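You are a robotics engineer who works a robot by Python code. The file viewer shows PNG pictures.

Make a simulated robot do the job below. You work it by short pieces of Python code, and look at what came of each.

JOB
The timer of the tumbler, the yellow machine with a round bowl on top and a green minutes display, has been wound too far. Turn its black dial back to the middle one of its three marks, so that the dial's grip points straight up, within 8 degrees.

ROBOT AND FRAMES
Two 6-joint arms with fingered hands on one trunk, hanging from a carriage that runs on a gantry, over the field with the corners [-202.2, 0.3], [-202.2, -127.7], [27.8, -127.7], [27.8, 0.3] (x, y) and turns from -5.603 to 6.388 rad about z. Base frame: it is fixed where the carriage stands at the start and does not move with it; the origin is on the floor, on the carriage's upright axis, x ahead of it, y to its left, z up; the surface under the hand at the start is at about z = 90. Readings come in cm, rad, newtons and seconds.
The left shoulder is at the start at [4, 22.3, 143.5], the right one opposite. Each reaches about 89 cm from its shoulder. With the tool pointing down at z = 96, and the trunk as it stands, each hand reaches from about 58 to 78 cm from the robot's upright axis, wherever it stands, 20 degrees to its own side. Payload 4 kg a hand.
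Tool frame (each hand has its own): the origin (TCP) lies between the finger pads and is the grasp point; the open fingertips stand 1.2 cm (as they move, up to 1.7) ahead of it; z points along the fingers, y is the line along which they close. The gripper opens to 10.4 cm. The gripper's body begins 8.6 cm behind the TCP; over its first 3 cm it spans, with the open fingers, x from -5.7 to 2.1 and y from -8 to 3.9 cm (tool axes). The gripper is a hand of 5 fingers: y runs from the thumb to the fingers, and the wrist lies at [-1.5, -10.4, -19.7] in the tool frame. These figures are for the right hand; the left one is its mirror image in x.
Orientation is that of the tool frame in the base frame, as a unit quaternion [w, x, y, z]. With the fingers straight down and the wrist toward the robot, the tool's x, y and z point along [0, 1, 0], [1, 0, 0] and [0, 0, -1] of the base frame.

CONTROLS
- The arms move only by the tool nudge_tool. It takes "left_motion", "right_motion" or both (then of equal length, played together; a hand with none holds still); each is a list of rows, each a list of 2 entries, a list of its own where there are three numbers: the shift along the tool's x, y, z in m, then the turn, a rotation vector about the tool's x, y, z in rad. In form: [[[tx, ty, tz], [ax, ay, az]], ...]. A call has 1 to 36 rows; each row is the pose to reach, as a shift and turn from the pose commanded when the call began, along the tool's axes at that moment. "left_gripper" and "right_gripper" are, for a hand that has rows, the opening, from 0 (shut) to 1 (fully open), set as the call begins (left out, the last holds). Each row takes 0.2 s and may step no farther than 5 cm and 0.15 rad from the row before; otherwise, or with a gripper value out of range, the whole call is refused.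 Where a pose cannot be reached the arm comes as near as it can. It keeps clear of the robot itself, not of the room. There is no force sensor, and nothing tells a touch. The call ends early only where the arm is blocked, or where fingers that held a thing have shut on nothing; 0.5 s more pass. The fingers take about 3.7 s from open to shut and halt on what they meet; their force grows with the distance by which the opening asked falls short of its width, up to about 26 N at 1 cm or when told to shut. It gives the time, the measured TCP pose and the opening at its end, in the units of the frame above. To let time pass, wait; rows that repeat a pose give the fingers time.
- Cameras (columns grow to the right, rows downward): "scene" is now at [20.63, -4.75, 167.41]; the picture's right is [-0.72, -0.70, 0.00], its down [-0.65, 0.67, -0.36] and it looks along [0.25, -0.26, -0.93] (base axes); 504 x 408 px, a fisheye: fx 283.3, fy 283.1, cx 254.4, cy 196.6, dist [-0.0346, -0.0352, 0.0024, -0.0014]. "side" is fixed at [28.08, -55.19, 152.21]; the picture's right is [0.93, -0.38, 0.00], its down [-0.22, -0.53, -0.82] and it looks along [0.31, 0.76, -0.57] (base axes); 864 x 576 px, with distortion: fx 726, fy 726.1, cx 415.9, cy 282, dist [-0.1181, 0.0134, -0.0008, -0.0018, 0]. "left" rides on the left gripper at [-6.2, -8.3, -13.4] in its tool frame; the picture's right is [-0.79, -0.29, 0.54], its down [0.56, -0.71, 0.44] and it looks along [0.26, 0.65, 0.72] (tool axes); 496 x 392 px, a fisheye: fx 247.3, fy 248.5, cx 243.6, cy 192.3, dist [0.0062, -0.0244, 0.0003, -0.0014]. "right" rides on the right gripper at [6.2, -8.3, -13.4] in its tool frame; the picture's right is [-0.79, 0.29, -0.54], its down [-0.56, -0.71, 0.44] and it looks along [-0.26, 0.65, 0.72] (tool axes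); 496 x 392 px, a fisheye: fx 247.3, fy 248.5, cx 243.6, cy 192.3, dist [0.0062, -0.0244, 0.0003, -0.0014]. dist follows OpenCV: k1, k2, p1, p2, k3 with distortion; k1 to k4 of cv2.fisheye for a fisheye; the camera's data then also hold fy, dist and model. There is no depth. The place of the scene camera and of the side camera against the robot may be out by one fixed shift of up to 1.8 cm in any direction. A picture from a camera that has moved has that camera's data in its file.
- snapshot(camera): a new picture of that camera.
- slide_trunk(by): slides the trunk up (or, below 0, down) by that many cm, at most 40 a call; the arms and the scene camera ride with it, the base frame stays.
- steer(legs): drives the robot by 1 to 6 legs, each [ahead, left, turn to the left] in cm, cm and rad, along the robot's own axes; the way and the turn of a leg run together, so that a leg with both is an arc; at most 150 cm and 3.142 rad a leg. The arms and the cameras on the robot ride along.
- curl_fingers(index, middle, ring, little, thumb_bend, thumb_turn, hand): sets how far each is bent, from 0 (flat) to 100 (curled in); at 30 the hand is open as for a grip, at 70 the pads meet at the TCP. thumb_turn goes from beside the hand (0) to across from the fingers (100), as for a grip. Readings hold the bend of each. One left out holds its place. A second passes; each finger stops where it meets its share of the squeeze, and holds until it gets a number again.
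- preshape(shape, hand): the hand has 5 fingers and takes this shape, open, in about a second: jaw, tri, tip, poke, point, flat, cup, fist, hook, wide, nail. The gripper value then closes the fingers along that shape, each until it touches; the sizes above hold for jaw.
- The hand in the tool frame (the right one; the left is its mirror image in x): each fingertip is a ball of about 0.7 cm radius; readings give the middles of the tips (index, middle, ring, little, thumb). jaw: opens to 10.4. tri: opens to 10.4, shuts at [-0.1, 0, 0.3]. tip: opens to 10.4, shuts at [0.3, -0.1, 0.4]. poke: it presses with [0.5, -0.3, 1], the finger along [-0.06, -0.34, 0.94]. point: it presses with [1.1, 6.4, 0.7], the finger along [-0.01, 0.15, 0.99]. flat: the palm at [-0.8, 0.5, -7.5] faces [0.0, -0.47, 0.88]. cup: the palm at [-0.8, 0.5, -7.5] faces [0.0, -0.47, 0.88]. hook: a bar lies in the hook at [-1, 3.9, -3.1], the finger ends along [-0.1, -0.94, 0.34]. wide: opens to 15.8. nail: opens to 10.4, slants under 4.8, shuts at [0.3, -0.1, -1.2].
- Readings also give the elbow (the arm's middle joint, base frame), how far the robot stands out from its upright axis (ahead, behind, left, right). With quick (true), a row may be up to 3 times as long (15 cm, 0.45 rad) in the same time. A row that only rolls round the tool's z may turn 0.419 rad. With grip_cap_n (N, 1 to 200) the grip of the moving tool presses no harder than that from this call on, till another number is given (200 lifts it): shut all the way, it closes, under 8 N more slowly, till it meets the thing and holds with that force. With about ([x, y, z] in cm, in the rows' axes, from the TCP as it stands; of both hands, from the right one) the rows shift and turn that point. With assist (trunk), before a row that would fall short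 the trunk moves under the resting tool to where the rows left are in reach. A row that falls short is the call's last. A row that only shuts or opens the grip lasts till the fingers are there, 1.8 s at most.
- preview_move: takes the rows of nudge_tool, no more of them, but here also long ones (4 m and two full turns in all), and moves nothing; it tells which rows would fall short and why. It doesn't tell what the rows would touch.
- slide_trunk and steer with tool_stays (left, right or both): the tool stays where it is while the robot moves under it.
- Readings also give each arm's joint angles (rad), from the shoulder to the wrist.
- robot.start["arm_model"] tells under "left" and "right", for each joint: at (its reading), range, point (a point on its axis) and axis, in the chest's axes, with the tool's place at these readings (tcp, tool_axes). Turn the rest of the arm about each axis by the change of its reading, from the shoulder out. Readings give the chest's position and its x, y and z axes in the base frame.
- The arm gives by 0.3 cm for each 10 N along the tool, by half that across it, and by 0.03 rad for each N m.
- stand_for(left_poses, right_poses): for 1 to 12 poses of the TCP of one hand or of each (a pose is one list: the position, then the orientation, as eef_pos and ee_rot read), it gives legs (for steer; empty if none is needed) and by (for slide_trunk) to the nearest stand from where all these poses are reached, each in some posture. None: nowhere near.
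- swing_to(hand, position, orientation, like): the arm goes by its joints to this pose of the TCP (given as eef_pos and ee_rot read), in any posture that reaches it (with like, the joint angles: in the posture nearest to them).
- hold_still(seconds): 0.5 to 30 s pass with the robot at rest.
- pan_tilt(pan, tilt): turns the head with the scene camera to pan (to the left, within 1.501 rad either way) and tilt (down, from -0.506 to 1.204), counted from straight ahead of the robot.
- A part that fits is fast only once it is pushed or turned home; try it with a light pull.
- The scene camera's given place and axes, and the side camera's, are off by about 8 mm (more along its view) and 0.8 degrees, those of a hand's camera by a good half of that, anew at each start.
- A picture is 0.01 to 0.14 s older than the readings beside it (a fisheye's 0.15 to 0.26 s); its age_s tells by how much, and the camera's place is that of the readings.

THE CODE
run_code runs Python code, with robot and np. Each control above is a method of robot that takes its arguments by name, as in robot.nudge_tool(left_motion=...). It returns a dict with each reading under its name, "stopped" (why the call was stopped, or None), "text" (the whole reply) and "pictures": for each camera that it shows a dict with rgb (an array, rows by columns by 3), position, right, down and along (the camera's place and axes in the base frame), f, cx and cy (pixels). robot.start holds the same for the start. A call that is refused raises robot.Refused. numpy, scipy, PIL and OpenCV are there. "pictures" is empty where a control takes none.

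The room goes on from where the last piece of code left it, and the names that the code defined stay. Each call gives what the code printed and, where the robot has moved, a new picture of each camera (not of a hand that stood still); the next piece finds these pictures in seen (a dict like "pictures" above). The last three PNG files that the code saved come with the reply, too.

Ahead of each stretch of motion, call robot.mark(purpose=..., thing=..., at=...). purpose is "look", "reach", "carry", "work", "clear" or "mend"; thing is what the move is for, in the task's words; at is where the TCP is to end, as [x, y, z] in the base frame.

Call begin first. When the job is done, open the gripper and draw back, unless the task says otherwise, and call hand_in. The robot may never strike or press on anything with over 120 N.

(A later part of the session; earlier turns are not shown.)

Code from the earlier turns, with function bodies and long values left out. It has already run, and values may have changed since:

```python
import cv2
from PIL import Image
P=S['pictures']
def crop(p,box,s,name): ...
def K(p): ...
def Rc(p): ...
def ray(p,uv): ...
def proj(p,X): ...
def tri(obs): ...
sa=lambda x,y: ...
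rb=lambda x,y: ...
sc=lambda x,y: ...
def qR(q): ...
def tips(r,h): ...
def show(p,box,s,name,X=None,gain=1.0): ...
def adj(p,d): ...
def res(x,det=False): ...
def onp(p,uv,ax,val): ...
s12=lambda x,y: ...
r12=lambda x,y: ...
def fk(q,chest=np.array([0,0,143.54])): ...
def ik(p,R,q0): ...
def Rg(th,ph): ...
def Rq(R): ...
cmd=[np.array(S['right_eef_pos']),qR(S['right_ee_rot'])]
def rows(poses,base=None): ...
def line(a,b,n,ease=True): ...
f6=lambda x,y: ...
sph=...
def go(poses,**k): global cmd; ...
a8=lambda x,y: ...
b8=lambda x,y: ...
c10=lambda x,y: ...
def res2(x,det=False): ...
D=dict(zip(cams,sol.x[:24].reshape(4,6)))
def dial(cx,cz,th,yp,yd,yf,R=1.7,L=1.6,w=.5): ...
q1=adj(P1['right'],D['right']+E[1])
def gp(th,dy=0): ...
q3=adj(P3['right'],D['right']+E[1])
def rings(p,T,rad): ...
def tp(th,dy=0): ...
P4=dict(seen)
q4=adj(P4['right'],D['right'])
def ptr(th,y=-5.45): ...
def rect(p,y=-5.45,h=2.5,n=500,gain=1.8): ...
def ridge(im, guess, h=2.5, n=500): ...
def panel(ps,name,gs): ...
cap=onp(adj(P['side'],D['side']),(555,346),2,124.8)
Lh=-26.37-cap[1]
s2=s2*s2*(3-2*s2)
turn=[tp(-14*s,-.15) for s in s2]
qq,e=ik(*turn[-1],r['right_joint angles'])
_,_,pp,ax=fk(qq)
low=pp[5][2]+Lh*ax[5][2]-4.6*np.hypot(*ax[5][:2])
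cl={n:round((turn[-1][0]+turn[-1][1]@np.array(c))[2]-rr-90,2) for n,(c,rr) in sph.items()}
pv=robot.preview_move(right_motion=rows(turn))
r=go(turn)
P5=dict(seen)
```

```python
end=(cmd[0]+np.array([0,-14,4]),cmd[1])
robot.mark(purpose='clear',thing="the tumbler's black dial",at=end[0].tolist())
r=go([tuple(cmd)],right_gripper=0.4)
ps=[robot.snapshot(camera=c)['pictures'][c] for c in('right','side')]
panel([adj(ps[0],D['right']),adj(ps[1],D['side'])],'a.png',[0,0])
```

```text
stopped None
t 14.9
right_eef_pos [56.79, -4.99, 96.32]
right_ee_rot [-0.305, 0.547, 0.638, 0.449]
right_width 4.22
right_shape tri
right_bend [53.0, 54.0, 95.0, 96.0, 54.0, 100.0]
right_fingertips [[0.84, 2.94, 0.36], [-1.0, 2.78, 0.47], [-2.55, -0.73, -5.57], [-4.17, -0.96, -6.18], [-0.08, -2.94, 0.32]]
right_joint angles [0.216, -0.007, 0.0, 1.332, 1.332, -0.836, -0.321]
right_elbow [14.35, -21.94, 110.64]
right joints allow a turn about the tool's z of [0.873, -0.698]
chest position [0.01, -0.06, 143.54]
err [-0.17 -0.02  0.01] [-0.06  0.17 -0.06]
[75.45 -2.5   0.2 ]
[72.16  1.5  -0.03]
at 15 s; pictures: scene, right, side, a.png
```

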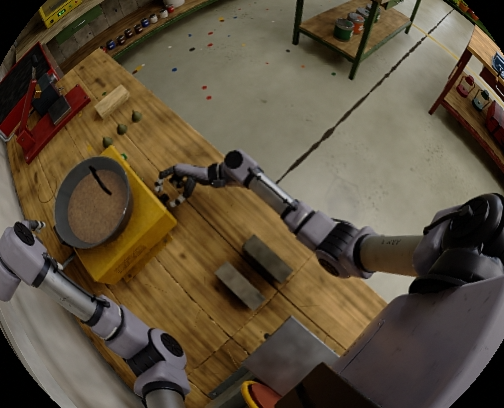

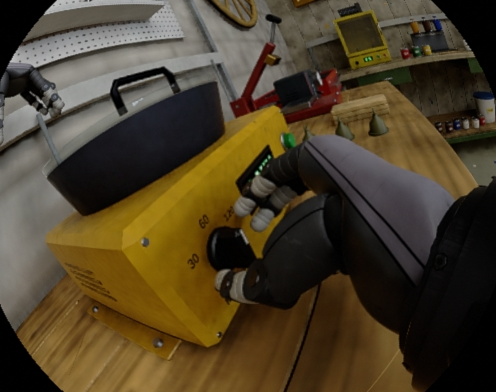

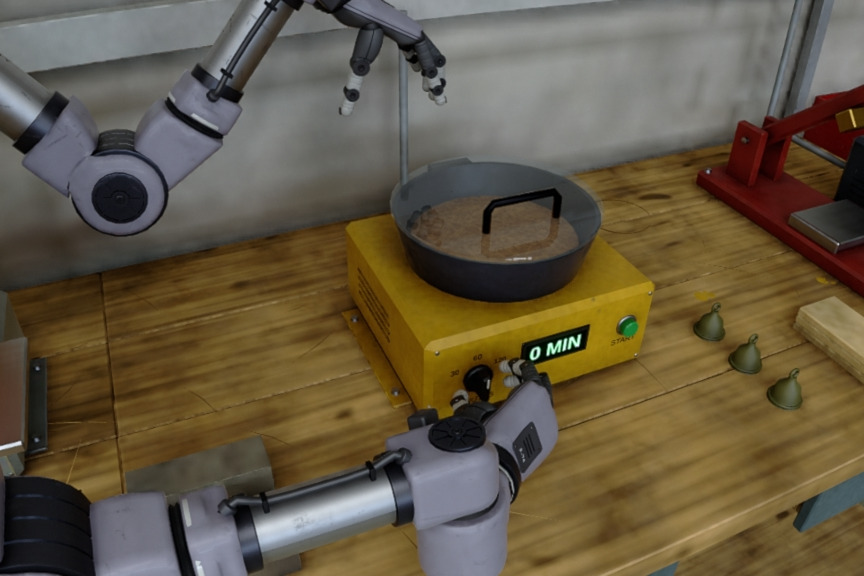

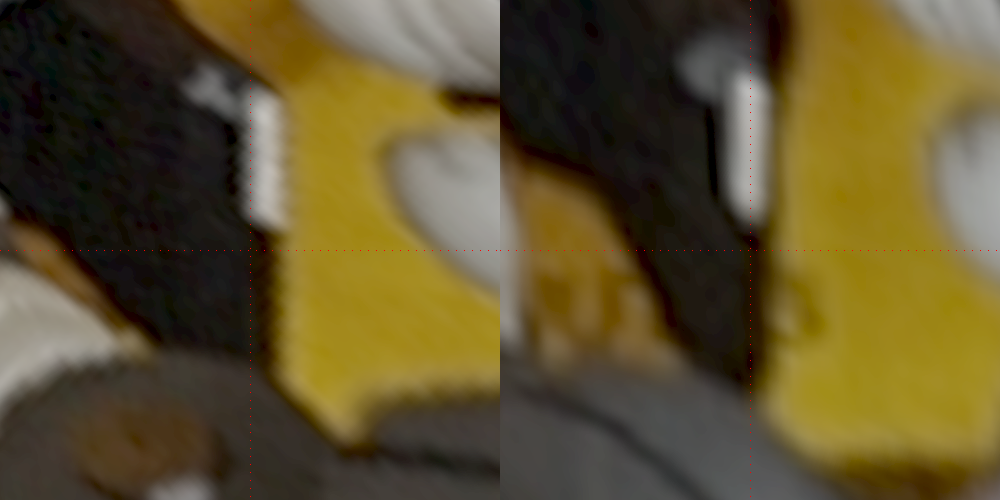

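```python
end=(cmd[0]+np.array([0,-16,6]),cmd[1])
path=line(cmd,end,10)
pv=robot.preview_move(right_motion=rows(path));print(pv['text']);assert 'every row' in pv['text']
robot.mark(purpose='clear',thing="the tumbler's black dial",at=end[0].tolist())
r=go(path,right_gripper=1.0)
ps=[robot.snapshot(camera=c)['pictures'][c] for c in('right','side')]
panel([adj(ps[0],D['right']),adj(ps[1],D['side'])],'a.png',[0,0])
```

```text
every row is in reach
right fingertips at the last pose, as now bent (base frame): [[59.5, -20.2, 103.6], [59.8, -21.0, 102.0], [56.2, -27.1, 102.2], [56.2, -28.3, 101.0], [54.1, -20.7, 101.5]]
stopped None
t 17.4
right_eef_pos [56.75, -20.94, 102.38]
right_ee_rot [-0.305, 0.545, 0.638, 0.451]
right_width 9.66
right_shape tri
right_bend [31.0, 30.0, 95.0, 96.0, 35.0, 98.0]
right_fingertips [[1.1, 5.77, 0.33], [-1.06, 5.83, 0.34], [-2.65, -0.68, -5.54], [-4.17, -0.96, -6.18], [0.01, -5.91, 0.14]]
right_joint angles [0.209, 0.377, 0.0, 1.435, 1.644, -0.913, -0.211]
right_elbow [13.7, -34.81, 113.14]
right joints allow a turn about the tool's z of [2.269, -0.873]
chest position [0.01, -0.06, 143.54]
err [-0.21  0.03  0.07] [ 0.16 -0.06  0.02]
[82.54 -1.5   0.08]
[82.98  1.5  -0.05]
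at 18 s; pictures: scene, right, side, a.png
```

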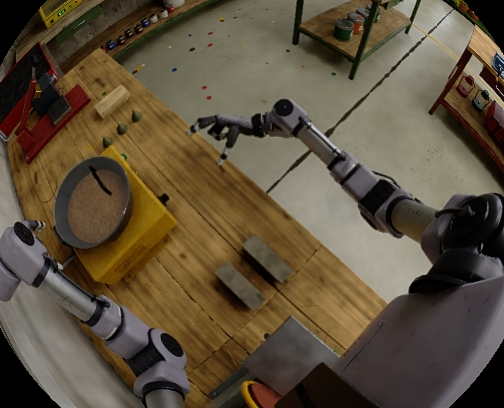

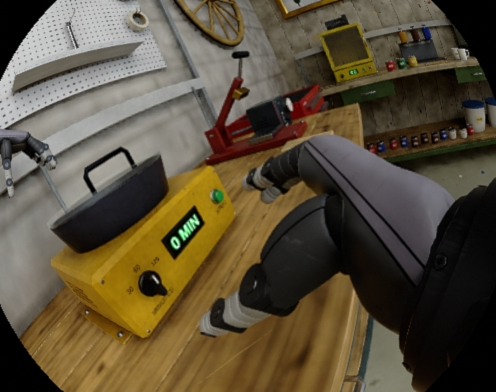

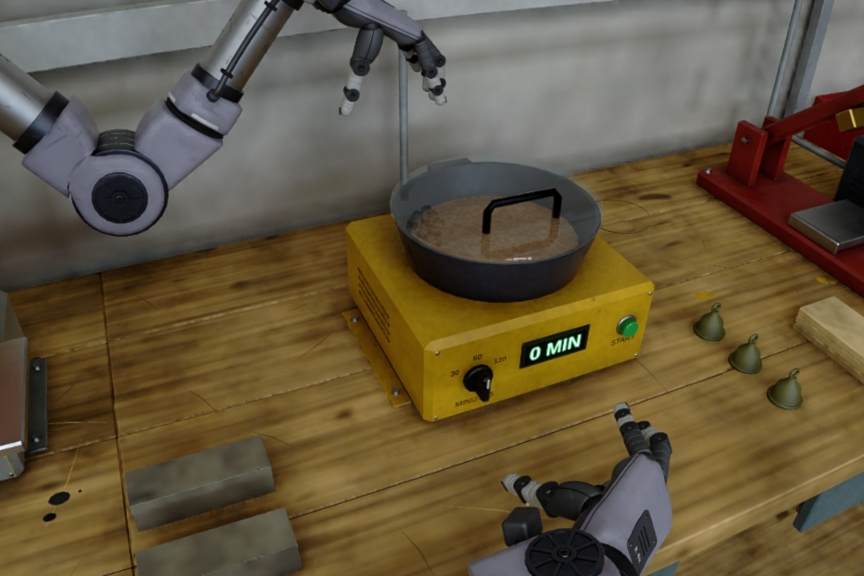

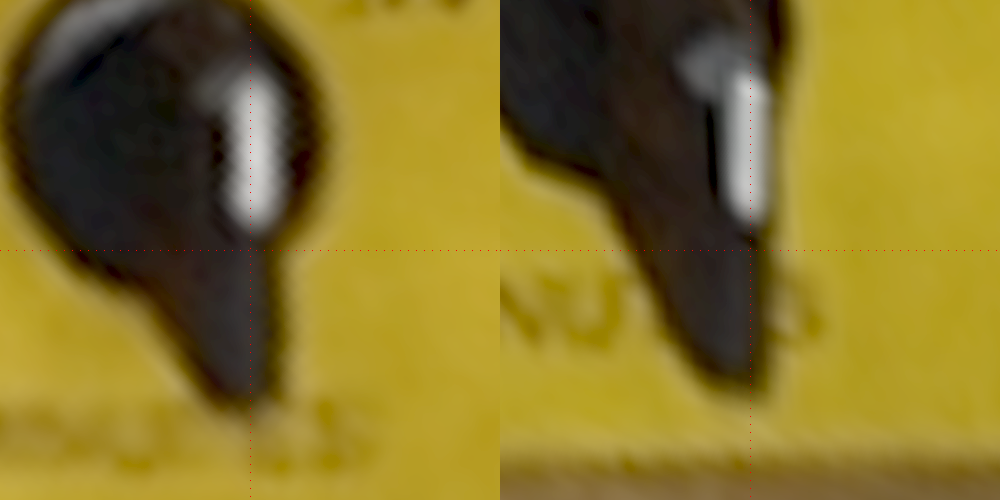

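Request:
hand_in()

```text
Handed in.
```

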